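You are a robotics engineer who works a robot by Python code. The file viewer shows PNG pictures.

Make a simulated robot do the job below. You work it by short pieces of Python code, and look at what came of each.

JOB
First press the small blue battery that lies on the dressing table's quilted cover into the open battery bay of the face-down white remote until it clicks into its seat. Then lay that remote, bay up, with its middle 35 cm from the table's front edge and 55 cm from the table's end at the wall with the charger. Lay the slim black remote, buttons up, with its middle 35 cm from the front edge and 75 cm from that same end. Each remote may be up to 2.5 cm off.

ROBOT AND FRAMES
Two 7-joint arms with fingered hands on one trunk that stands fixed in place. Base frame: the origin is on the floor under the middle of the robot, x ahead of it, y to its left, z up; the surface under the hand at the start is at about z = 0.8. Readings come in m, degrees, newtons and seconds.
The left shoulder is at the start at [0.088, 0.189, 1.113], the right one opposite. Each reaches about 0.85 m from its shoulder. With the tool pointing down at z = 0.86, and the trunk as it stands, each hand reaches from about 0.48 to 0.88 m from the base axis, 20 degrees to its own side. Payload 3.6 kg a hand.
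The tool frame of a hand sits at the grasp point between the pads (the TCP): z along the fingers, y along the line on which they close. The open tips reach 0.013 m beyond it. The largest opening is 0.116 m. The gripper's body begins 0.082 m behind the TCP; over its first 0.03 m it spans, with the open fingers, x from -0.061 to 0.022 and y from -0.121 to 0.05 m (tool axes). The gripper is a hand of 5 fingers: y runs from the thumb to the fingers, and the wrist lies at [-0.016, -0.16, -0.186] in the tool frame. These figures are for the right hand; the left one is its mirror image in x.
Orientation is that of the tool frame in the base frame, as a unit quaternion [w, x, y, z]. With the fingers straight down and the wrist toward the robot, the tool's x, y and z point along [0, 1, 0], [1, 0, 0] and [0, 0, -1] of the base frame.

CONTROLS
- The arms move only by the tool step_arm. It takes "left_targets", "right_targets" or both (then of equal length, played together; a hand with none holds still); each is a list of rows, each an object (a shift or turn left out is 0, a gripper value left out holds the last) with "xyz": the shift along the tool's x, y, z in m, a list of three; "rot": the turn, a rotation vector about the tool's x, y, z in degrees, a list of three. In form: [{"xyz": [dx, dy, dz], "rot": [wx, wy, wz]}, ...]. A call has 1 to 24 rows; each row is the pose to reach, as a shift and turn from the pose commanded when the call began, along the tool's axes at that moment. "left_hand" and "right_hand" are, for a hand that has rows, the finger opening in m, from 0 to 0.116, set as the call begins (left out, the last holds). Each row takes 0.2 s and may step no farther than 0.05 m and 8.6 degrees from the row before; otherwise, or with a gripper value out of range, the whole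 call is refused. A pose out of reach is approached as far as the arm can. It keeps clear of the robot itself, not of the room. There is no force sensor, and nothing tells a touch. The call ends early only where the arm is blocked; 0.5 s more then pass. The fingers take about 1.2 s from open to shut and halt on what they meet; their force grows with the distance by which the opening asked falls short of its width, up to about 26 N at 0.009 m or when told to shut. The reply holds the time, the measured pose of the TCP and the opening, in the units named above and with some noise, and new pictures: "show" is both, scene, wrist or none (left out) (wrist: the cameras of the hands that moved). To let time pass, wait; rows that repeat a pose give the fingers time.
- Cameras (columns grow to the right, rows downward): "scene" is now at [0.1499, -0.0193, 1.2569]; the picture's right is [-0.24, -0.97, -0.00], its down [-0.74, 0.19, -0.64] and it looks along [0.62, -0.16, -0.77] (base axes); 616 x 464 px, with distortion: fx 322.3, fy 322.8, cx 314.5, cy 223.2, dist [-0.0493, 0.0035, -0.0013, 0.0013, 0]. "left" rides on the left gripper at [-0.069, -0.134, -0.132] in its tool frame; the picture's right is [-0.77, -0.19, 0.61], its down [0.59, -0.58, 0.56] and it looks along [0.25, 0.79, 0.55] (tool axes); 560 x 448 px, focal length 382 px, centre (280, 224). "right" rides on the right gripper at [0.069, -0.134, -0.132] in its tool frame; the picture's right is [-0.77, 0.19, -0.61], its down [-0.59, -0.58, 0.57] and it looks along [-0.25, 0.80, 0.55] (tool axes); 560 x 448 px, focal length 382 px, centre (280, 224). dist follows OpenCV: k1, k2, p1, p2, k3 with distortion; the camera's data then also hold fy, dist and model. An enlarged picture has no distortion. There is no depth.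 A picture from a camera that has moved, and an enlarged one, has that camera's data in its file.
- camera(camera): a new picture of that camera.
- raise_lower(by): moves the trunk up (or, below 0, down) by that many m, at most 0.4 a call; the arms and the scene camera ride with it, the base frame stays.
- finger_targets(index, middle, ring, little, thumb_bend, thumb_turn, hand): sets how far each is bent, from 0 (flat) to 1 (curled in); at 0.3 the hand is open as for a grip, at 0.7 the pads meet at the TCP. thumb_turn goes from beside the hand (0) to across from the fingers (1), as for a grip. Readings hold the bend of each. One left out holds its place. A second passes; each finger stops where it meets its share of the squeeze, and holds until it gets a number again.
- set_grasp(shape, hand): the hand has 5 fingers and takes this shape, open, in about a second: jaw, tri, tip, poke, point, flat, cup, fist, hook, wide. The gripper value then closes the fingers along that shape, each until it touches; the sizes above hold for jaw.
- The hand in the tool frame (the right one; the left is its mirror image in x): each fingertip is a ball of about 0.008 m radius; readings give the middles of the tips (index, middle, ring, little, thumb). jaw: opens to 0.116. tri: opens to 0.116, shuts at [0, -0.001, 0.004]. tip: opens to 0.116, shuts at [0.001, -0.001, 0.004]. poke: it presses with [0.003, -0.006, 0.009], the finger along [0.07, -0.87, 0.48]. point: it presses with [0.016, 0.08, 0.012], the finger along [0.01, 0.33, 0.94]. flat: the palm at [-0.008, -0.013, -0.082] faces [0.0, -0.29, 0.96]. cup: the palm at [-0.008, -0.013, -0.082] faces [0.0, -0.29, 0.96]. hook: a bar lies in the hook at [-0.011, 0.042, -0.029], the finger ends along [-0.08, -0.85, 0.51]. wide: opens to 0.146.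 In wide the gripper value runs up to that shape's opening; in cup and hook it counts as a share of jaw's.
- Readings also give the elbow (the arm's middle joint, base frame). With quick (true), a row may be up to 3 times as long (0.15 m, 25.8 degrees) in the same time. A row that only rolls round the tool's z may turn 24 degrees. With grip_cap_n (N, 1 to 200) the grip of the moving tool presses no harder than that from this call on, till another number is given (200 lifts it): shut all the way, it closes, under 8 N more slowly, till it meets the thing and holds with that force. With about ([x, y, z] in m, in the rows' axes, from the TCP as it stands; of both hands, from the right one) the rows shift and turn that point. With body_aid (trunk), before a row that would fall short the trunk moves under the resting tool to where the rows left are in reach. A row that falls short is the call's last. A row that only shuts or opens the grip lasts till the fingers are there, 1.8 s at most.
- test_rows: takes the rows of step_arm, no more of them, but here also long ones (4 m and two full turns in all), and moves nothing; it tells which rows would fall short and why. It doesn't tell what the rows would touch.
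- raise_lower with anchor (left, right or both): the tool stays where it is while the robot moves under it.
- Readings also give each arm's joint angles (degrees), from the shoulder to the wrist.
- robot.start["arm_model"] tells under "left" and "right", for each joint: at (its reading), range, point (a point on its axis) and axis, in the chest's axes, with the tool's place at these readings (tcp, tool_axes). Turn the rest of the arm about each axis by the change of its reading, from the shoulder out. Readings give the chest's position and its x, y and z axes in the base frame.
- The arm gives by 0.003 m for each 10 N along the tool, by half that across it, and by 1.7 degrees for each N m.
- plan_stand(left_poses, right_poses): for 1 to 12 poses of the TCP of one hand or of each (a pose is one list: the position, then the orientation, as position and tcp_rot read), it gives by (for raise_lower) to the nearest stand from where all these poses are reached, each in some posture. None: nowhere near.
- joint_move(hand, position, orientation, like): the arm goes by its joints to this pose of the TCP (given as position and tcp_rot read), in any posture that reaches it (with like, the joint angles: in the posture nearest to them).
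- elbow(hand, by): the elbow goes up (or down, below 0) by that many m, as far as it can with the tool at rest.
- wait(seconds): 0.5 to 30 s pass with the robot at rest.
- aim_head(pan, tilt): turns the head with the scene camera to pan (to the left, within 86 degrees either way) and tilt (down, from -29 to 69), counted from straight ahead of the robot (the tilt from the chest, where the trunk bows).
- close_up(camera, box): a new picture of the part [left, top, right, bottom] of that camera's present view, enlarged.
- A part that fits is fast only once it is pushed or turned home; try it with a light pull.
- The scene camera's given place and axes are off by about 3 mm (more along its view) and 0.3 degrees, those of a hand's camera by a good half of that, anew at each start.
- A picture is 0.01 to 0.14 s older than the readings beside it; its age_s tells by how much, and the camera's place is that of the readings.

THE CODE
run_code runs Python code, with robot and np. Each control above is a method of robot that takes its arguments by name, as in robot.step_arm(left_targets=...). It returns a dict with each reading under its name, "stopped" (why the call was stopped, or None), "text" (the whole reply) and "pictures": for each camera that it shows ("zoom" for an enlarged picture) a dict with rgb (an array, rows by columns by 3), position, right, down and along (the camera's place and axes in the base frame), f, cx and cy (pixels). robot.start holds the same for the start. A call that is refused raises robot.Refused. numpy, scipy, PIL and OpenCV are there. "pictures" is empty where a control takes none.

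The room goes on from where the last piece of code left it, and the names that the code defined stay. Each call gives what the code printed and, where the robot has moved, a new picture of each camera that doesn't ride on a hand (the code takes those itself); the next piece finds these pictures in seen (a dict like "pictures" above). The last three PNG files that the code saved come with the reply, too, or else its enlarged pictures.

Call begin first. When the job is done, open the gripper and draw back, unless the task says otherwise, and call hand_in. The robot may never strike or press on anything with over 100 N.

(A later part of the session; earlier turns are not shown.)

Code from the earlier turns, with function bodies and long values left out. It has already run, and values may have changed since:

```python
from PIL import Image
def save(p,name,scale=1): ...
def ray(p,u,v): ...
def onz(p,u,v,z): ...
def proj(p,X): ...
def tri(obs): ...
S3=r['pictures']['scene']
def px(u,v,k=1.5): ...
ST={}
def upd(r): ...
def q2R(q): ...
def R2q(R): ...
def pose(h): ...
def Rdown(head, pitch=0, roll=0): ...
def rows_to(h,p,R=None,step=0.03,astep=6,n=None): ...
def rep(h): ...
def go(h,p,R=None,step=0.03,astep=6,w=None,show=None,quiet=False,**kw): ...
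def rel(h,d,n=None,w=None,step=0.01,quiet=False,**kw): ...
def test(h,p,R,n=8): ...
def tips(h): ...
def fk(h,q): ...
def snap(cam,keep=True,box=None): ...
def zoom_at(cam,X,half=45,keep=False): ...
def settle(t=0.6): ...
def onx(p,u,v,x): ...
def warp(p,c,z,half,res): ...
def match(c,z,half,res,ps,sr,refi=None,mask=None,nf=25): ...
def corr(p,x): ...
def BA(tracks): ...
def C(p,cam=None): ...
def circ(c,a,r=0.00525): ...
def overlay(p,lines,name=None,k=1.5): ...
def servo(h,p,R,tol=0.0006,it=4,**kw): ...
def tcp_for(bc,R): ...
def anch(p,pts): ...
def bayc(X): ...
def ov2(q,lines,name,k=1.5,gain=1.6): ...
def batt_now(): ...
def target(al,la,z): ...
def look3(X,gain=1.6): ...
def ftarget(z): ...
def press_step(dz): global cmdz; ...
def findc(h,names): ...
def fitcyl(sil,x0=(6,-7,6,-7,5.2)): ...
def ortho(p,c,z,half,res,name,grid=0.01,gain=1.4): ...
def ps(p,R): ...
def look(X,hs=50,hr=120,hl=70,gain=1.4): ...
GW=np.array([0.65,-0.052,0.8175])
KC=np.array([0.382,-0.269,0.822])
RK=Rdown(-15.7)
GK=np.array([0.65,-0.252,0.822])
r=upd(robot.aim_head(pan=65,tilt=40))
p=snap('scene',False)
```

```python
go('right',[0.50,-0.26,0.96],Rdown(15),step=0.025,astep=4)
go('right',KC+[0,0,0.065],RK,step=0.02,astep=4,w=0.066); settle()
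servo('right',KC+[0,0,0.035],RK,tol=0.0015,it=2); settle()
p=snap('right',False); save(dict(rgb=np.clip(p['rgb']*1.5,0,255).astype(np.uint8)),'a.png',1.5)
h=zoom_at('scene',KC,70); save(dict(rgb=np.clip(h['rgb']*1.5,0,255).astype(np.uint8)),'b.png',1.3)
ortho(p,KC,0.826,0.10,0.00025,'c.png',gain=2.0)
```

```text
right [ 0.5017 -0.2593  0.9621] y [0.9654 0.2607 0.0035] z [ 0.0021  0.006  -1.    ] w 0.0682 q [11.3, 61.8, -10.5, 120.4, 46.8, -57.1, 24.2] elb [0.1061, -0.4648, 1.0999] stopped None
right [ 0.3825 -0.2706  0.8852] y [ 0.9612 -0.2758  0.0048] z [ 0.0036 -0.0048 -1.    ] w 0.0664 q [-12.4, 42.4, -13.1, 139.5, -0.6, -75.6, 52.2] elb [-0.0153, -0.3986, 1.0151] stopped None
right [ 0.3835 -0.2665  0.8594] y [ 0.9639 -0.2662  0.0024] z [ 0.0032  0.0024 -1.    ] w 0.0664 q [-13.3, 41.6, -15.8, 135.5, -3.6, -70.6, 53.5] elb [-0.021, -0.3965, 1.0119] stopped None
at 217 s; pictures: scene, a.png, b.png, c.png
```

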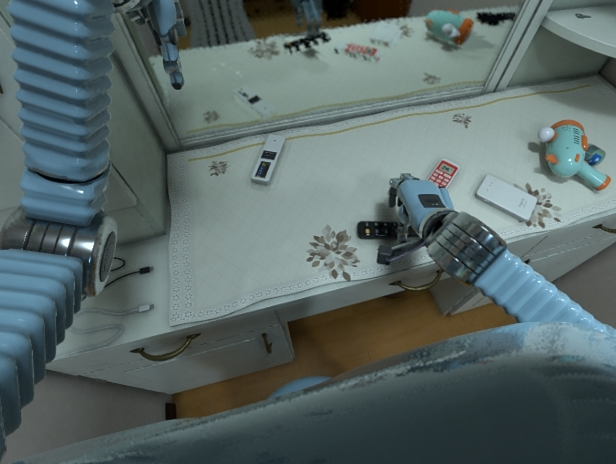

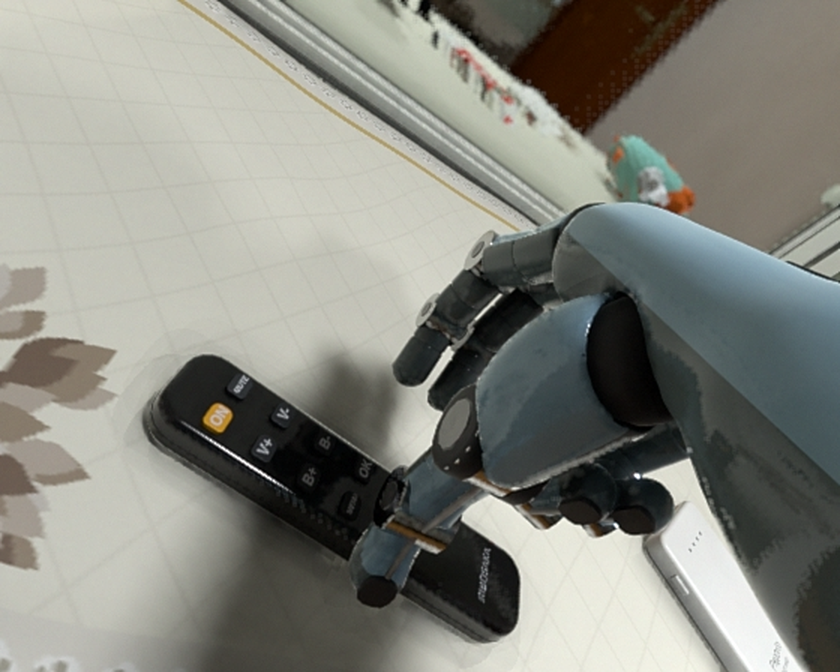

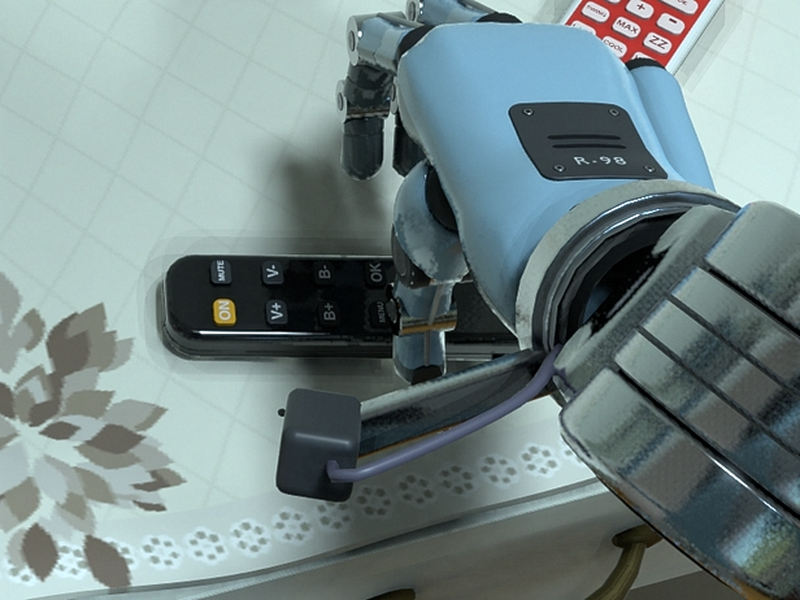

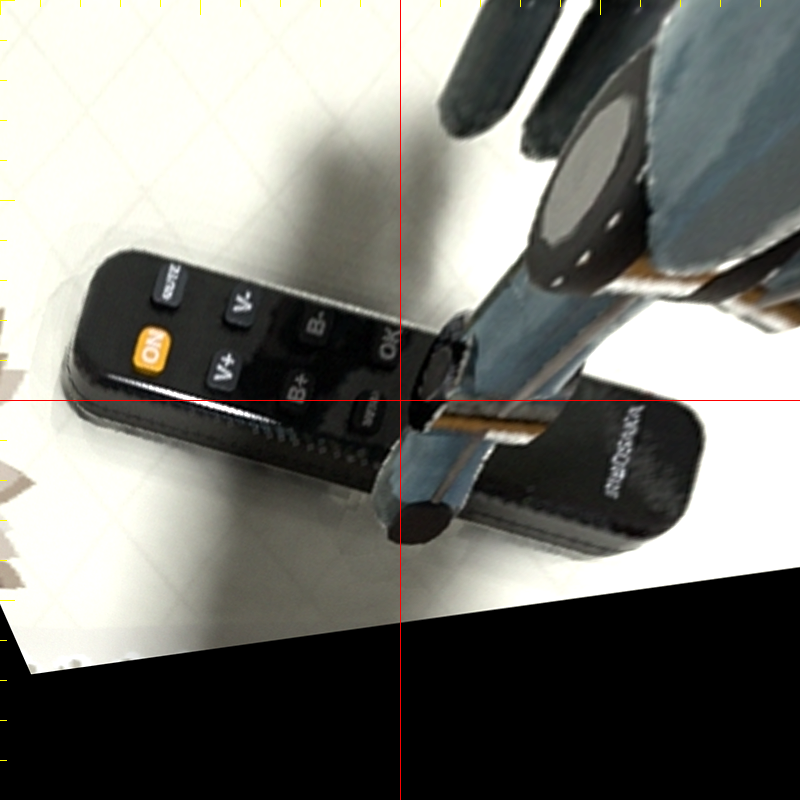

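```python
KC=np.array([0.3815,-0.267,0.822]); KG=KC-RK[:,0]*0.007
go('right',KG+[0,0,0.02],RK,step=0.008)
go('right',KG,RK,step=0.005); settle(); print(tips('right'))
h=zoom_at('right',KC,140); save(dict(rgb=np.clip(h['rgb']*1.8,0,255).astype(np.uint8)),'a.png',1.4)
h=zoom_at('scene',KC,55); save(dict(rgb=np.clip(h['rgb']*1.8,0,255).astype(np.uint8)),'b.png',1.3)
```

```text
right [ 0.3794 -0.273   0.8411] y [ 0.9627 -0.2704 -0.0076] z [-0.0064  0.0052 -1.    ] w 0.0664 q [-15.1, 41.2, -15.9, 133.0, -4.7, -67.2, 54.1] elb [-0.0303, -0.3906, 1.0133] stopped None
right [ 0.3797 -0.2749  0.8227] y [ 0.9628 -0.2704  0.0024] z [ 0.0004 -0.0072 -1.    ] w 0.0664 q [-15.6, 39.7, -17.3, 129.7, -7.7, -63.9, 54.4] elb [-0.0347, -0.3817, 1.0078] stopped None
[[ 0.4218 -0.2776  0.8179]
 [ 0.4171 -0.2961  0.8193]
 [ 0.3468 -0.2924  0.8739]
 [ 0.3418 -0.3026  0.8833]
 [ 0.3397 -0.2639  0.8177]]
at 220 s; pictures: scene, a.png, b.png
```

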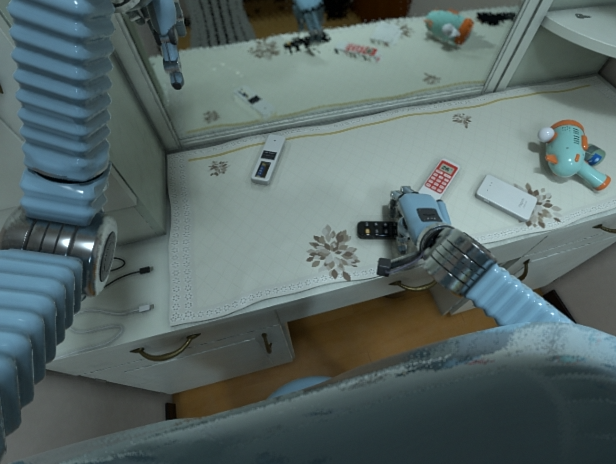

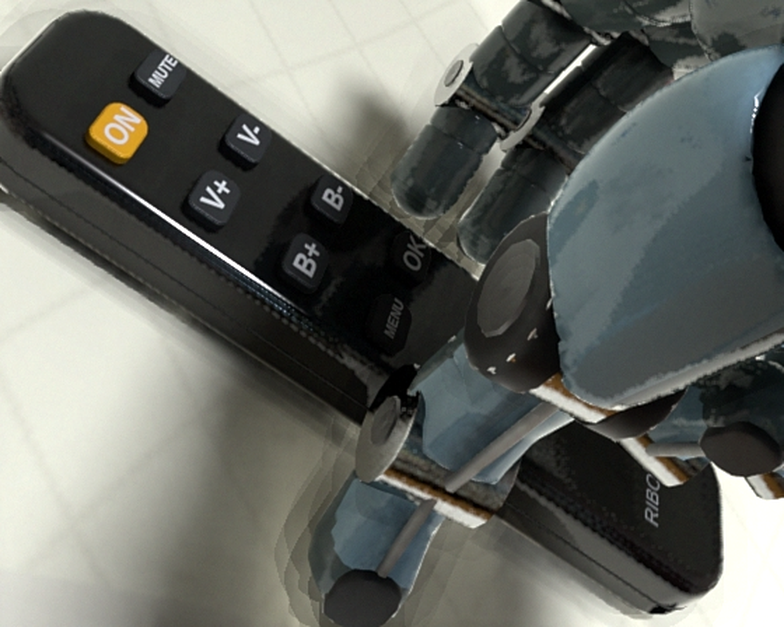

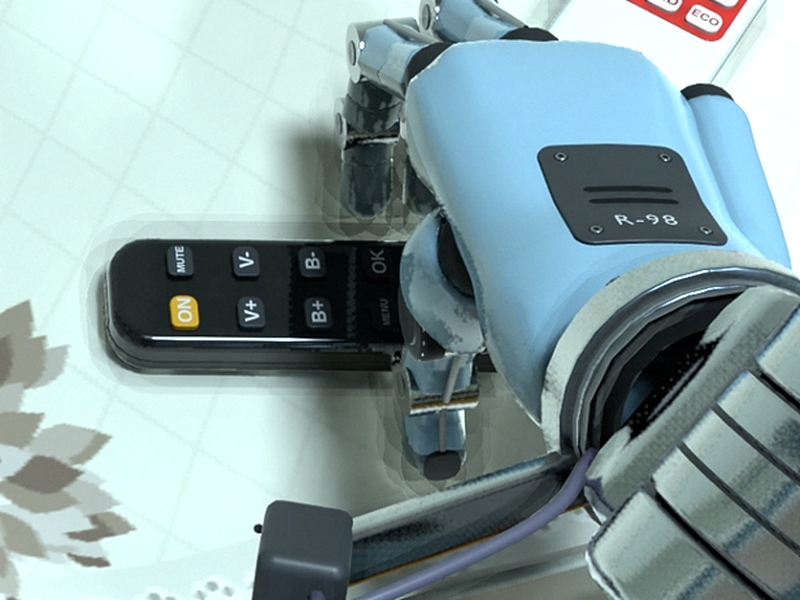

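```python
rel('right',[0,0,-0.001],n=2)
rel('right',[0,0,0],n=7,w=0.0,grip_cap_n=12); settle(); print(ST['right_width'],ST['right_fingertips'])
PK0,RK0=pose('right')
rel('right',[0,0,0.025],step=0.005); settle(); print(ST['right_width'],ST['right_fingertips'])
K1=zoom_at('right',KC+[0,0,0.025],140); save(dict(rgb=np.clip(K1['rgb']*1.8,0,255).astype(np.uint8)),'a.png',1.5)
K2=zoom_at('scene',KC+[0,0,0.025],55); save(dict(rgb=np.clip(K2['rgb']*1.8,0,255).astype(np.uint8)),'b.png',1.5)
```

```text
right [ 0.3813 -0.2742  0.8223] y [ 0.9628 -0.2704  0.0024] z [ 0.0004 -0.0072 -1.    ] w 0.0664 q [-15.6, 39.6, -17.3, 129.5, -7.8, -63.8, 54.5] elb [-0.0314, -0.3815, 1.0066] stopped None
right [ 0.3814 -0.2743  0.8223] y [ 0.9628 -0.2704  0.0024] z [ 0.0004 -0.0072 -1.    ] w 0.0353 q [-15.6, 39.6, -17.3, 129.5, -7.8, -63.8, 54.5] elb [-0.0314, -0.3815, 1.0066] stopped None
0.0353 [[0.0087, 0.0258, 0.0052], [-0.009, 0.0251, 0.0052], [-0.0252, -0.0255, -0.0645], [-0.038, -0.0273, -0.072], [-0.0004, -0.0258, 0.0031]]
right [ 0.3788 -0.2737  0.8463] y [ 0.9628 -0.2704  0.0024] z [ 0.0004 -0.0072 -1.    ] w 0.0353 q [-15.0, 41.0, -15.4, 133.9, -4.7, -68.2, 53.3] elb [-0.0306, -0.3903, 1.0111] stopped None
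0.0353 [[0.0087, 0.0258, 0.0052], [-0.009, 0.0251, 0.0052], [-0.0252, -0.0255, -0.0645], [-0.038, -0.0273, -0.072], [-0.0004, -0.0258, 0.0031]]
at 227 s; pictures: scene, a.png, b.png
```

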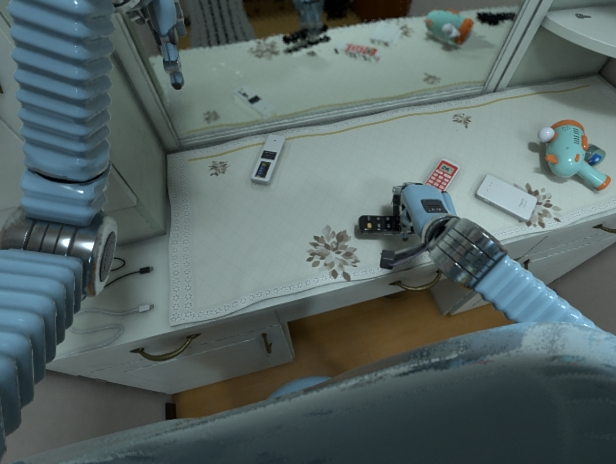

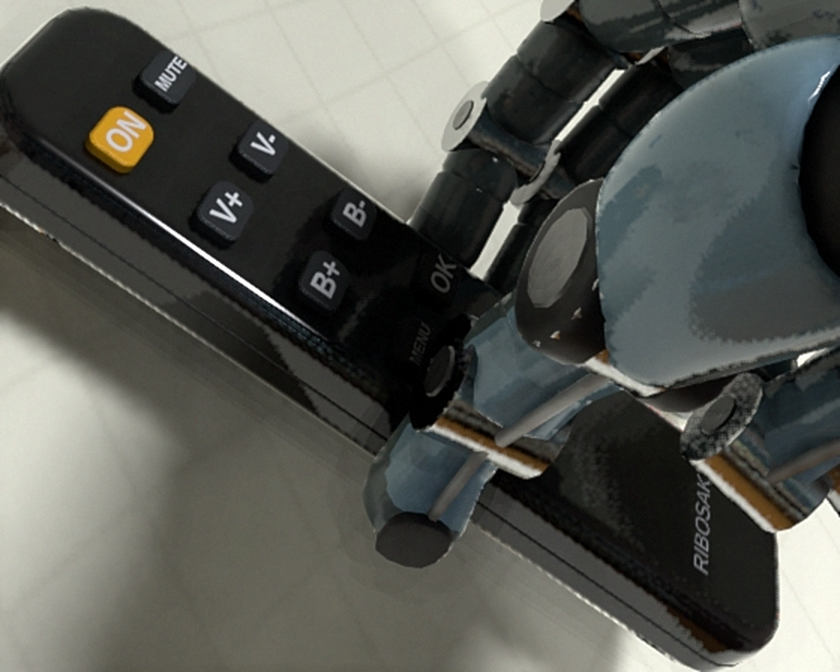

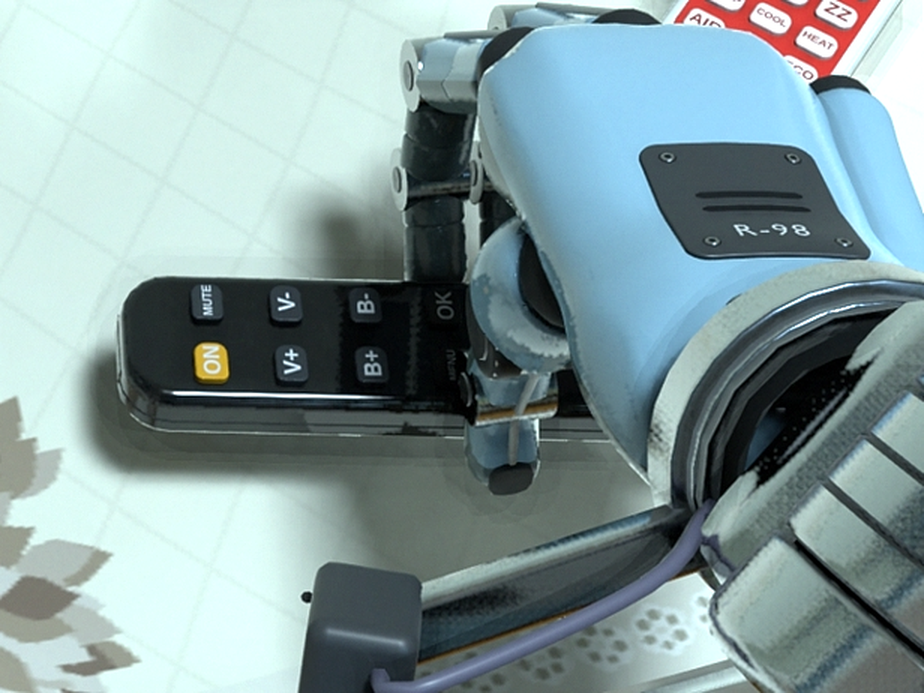

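```python
KT=np.array([0.0075,0,0.0])
RK2=Rdown(0)
rel('right',[0.01,0.01,0.025],step=0.01)
go('right',GK+[0,0,0.045]-RK2@KT,RK2,step=0.015,astep=2)
go('right',GK+[0,0,0.012]-RK2@KT,RK2,step=0.008); settle()
K1=zoom_at('right',GK+[0,0,0.012],140); save(dict(rgb=np.clip(K1['rgb']*1.8,0,255).astype(np.uint8)),'a.png',1.5)
K2=zoom_at('scene',GK+[0,0,0.012],55); save(dict(rgb=np.clip(K2['rgb']*1.8,0,255).astype(np.uint8)),'b.png',1.5)
```

```text
right [ 0.3899 -0.2648  0.8722] y [ 0.9628 -0.2704  0.0024] z [ 0.0004 -0.0072 -1.    ] w 0.0353 q [-11.0, 41.4, -15.6, 136.8, -2.6, -74.5, 52.8] elb [-0.008, -0.3955, 1.0109] stopped None
right [ 0.6486 -0.2588  0.8668] y [ 1.     -0.0014 -0.0042] z [-0.0042  0.0014 -1.    ] w 0.0345 q [31.5, 39.1, -22.5, 82.9, 25.7, -52.2, 28.0] elb [0.2135, -0.3625, 1.0436] stopped None
right [ 0.6506 -0.2611  0.8329] y [1.     0.     0.0057] z [ 0.0057  0.     -1.    ] w 0.037 q [30.5, 36.9, -23.3, 77.9, 23.7, -46.5, 27.3] elb [0.2082, -0.3551, 1.0314] stopped None
at 234 s; pictures: scene, a.png, b.png
```

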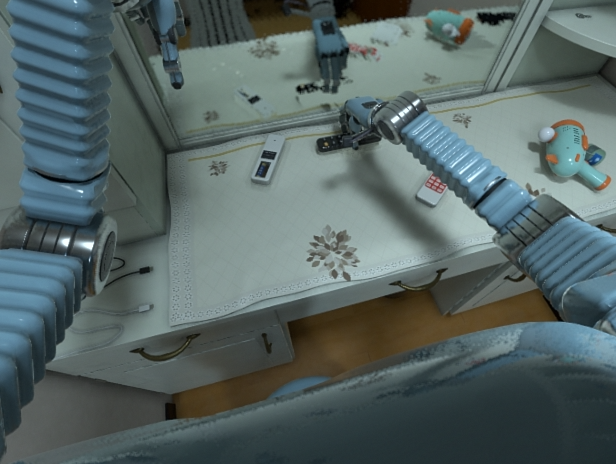

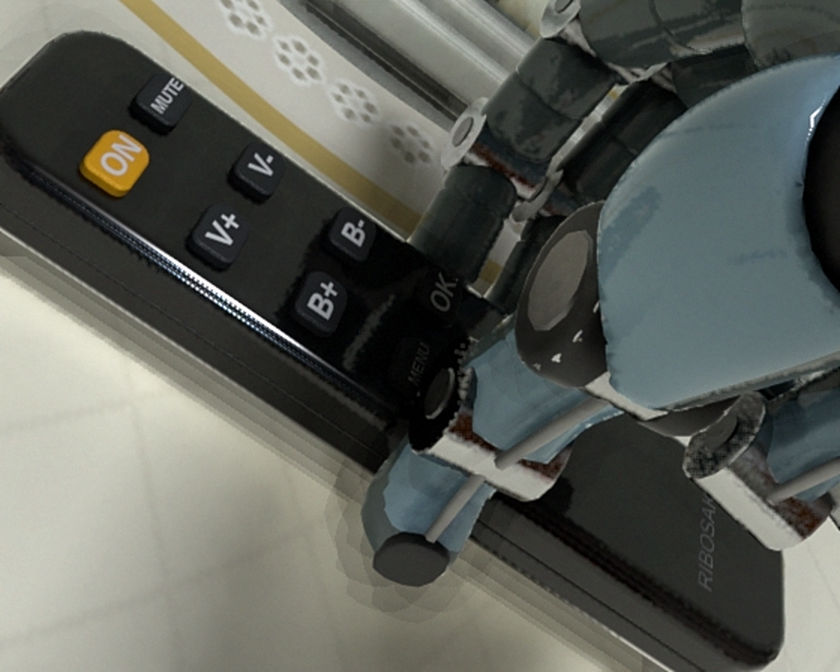

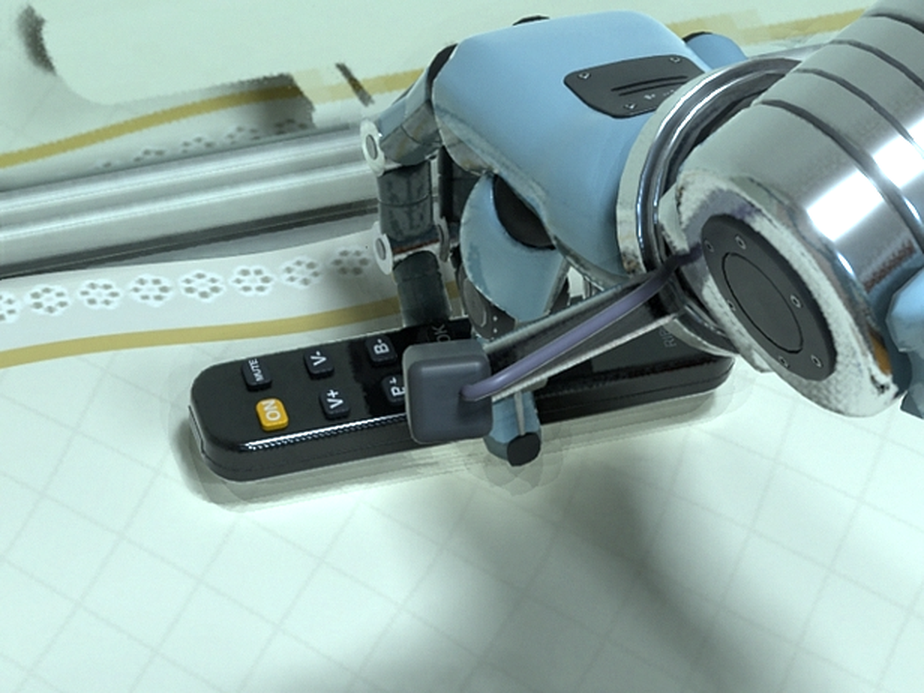

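```python
go('right',GK+[0,0,-0.0003]-RK2@KT,RK2,step=0.0025); settle()
rel('right',[0,0,0],n=5,w=0.064)
rel('right',[0,0,0.06],step=0.012)
go('right',[0.52,-0.36,1.03],Rdown(20),step=0.025); settle()
GKc=np.array([0.65,-0.252,0])
Kz=zoom_at('scene',GK,60); ortho(Kz,GKc,0.825,0.10,0.00025,'a.png',gain=1.8)
Wz=zoom_at('scene',GW,55); ortho(Wz,GW,0.827,0.09,0.00025,'b.png')
p=snap('right',False); save(p,'c.png',1.5)
```

```text
right [ 0.6499 -0.2575  0.8223] y [1.     0.     0.0057] z [ 0.0057  0.     -1.    ] w 0.037 q [30.4, 35.8, -23.7, 76.2, 22.8, -45.1, 27.3] elb [0.2097, -0.348, 1.0294] stopped None
right [ 0.6499 -0.2575  0.8228] y [1.     0.     0.0057] z [ 0.0057  0.     -1.    ] w 0.063 q [30.4, 35.9, -23.7, 76.2, 22.8, -45.1, 27.4] elb [0.2097, -0.348, 1.0294] stopped None
right [ 0.65   -0.2581  0.8836] y [ 1.     -0.0014 -0.0042] z [-0.0042  0.0042 -1.    ] w 0.063 q [32.6, 40.5, -22.8, 84.6, 26.9, -54.2, 28.8] elb [0.216, -0.3684, 1.0491] stopped None
right [ 0.521  -0.3617  1.0291] y [0.94   0.3412 0.0062] z [ 0.0077 -0.003  -1.    ] w 0.063 q [10.5, 74.3, 0.5, 105.3, 78.5, -52.8, -2.6] elb [0.0959, -0.4912, 1.1667] stopped None
at 242 s; pictures: scene, a.png, b.png, c.png
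```

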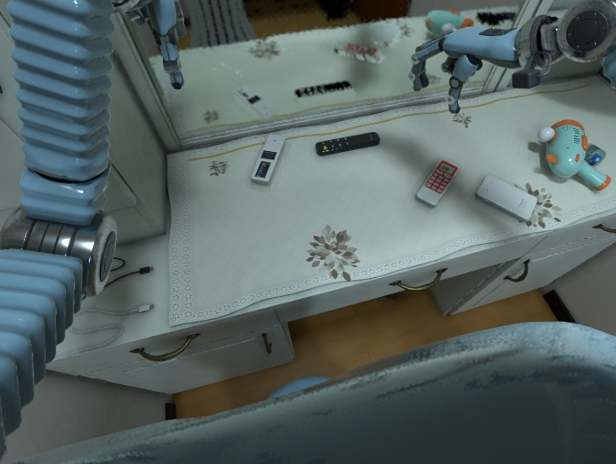

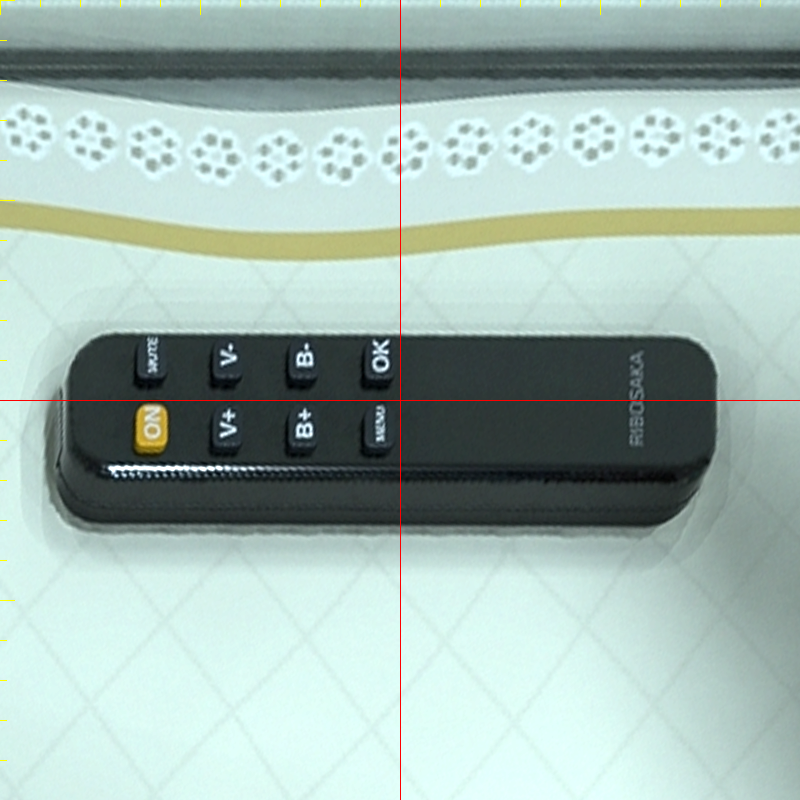

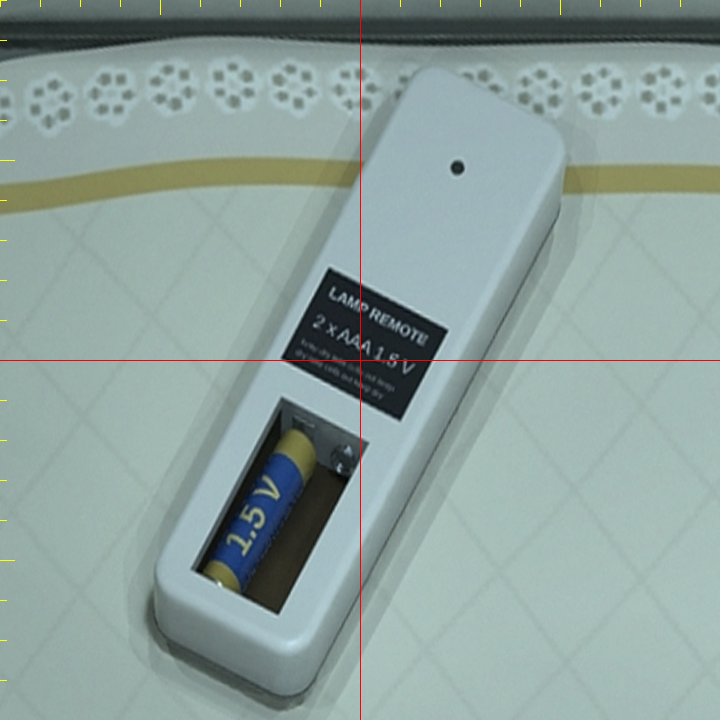

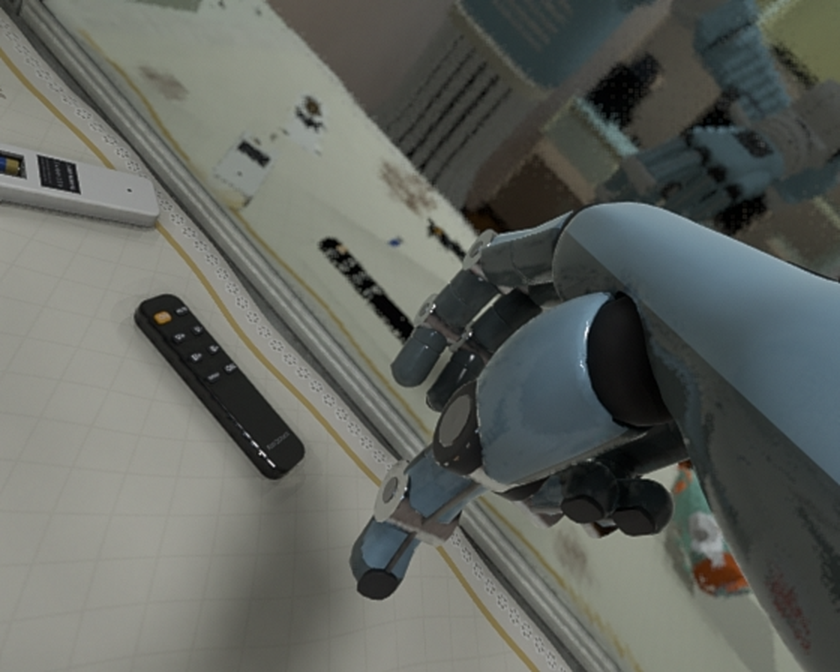

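```python
rel('right',[0,0,0],n=4,w=0.116); settle(2.0)
S7=snap('scene',False); S3['cam']='scene'
c=np.array([0.5,-0.3,0])
a=warp(C(S3),c,0.82,0.45,0.0015)[0]; b=warp(C(S7),c,0.82,0.45,0.0015)[0]
Image.fromarray(np.hstack([a,b])).save('a.png')
h=zoom_at('scene',[0.615,-0.033,0.825],24); save(dict(rgb=np.clip(h['rgb']*1.5,0,255).astype(np.uint8)),'b.png',1.3)
```

```text
right [ 0.5213 -0.3618  1.0291] y [0.94   0.3412 0.0051] z [ 0.0061 -0.0018 -1.    ] w 0.1159 q [10.7, 74.3, 0.4, 105.2, 78.5, -52.9, -2.5] elb [0.0978, -0.4893, 1.1644] stopped None
at 246 s; pictures: scene, a.png, b.png
```

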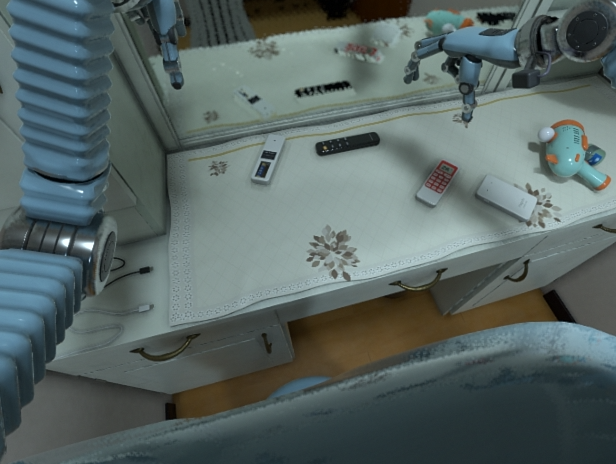

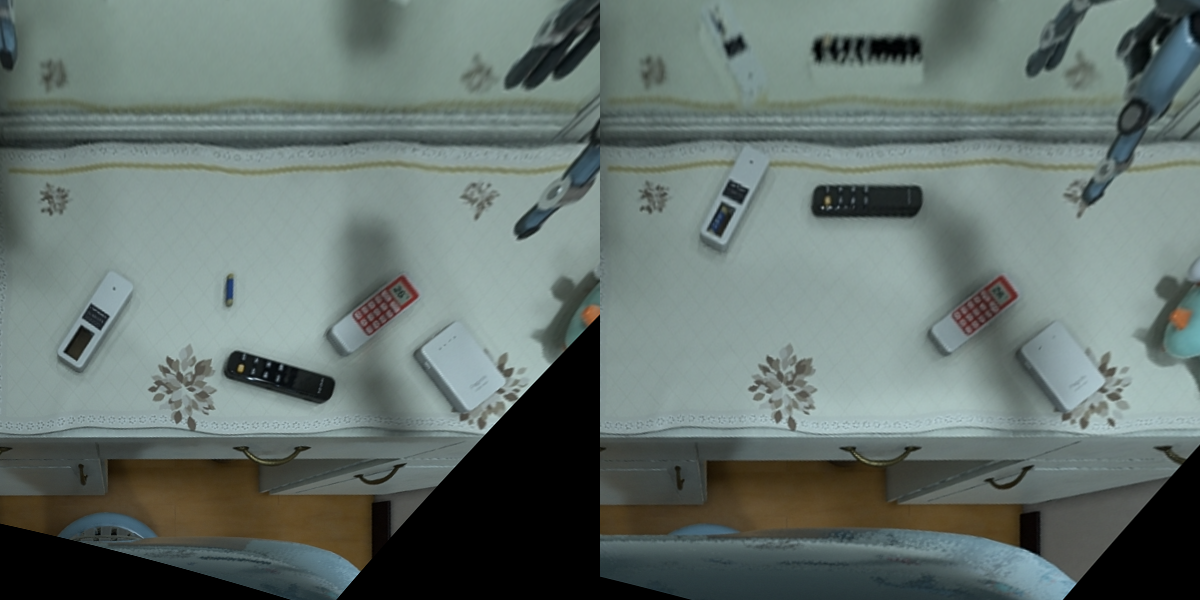

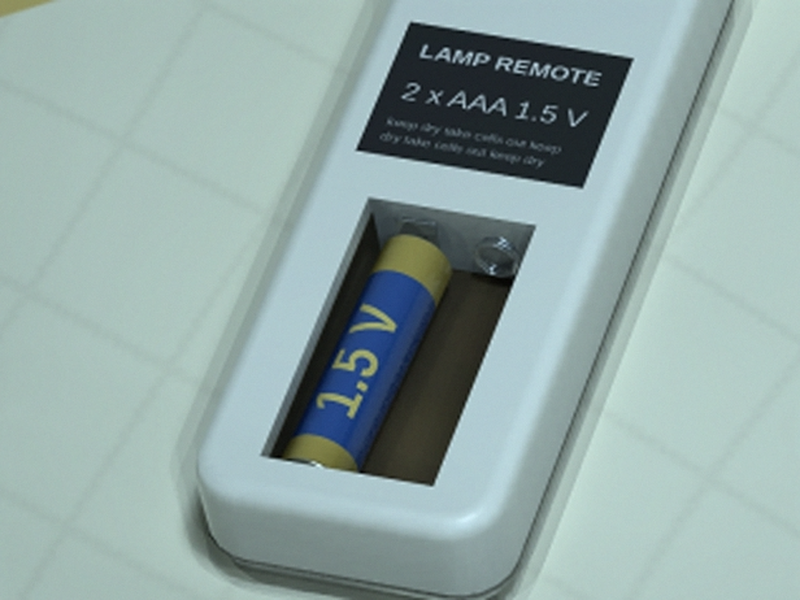

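Request:
hand_in()

```text
Handed in.
```

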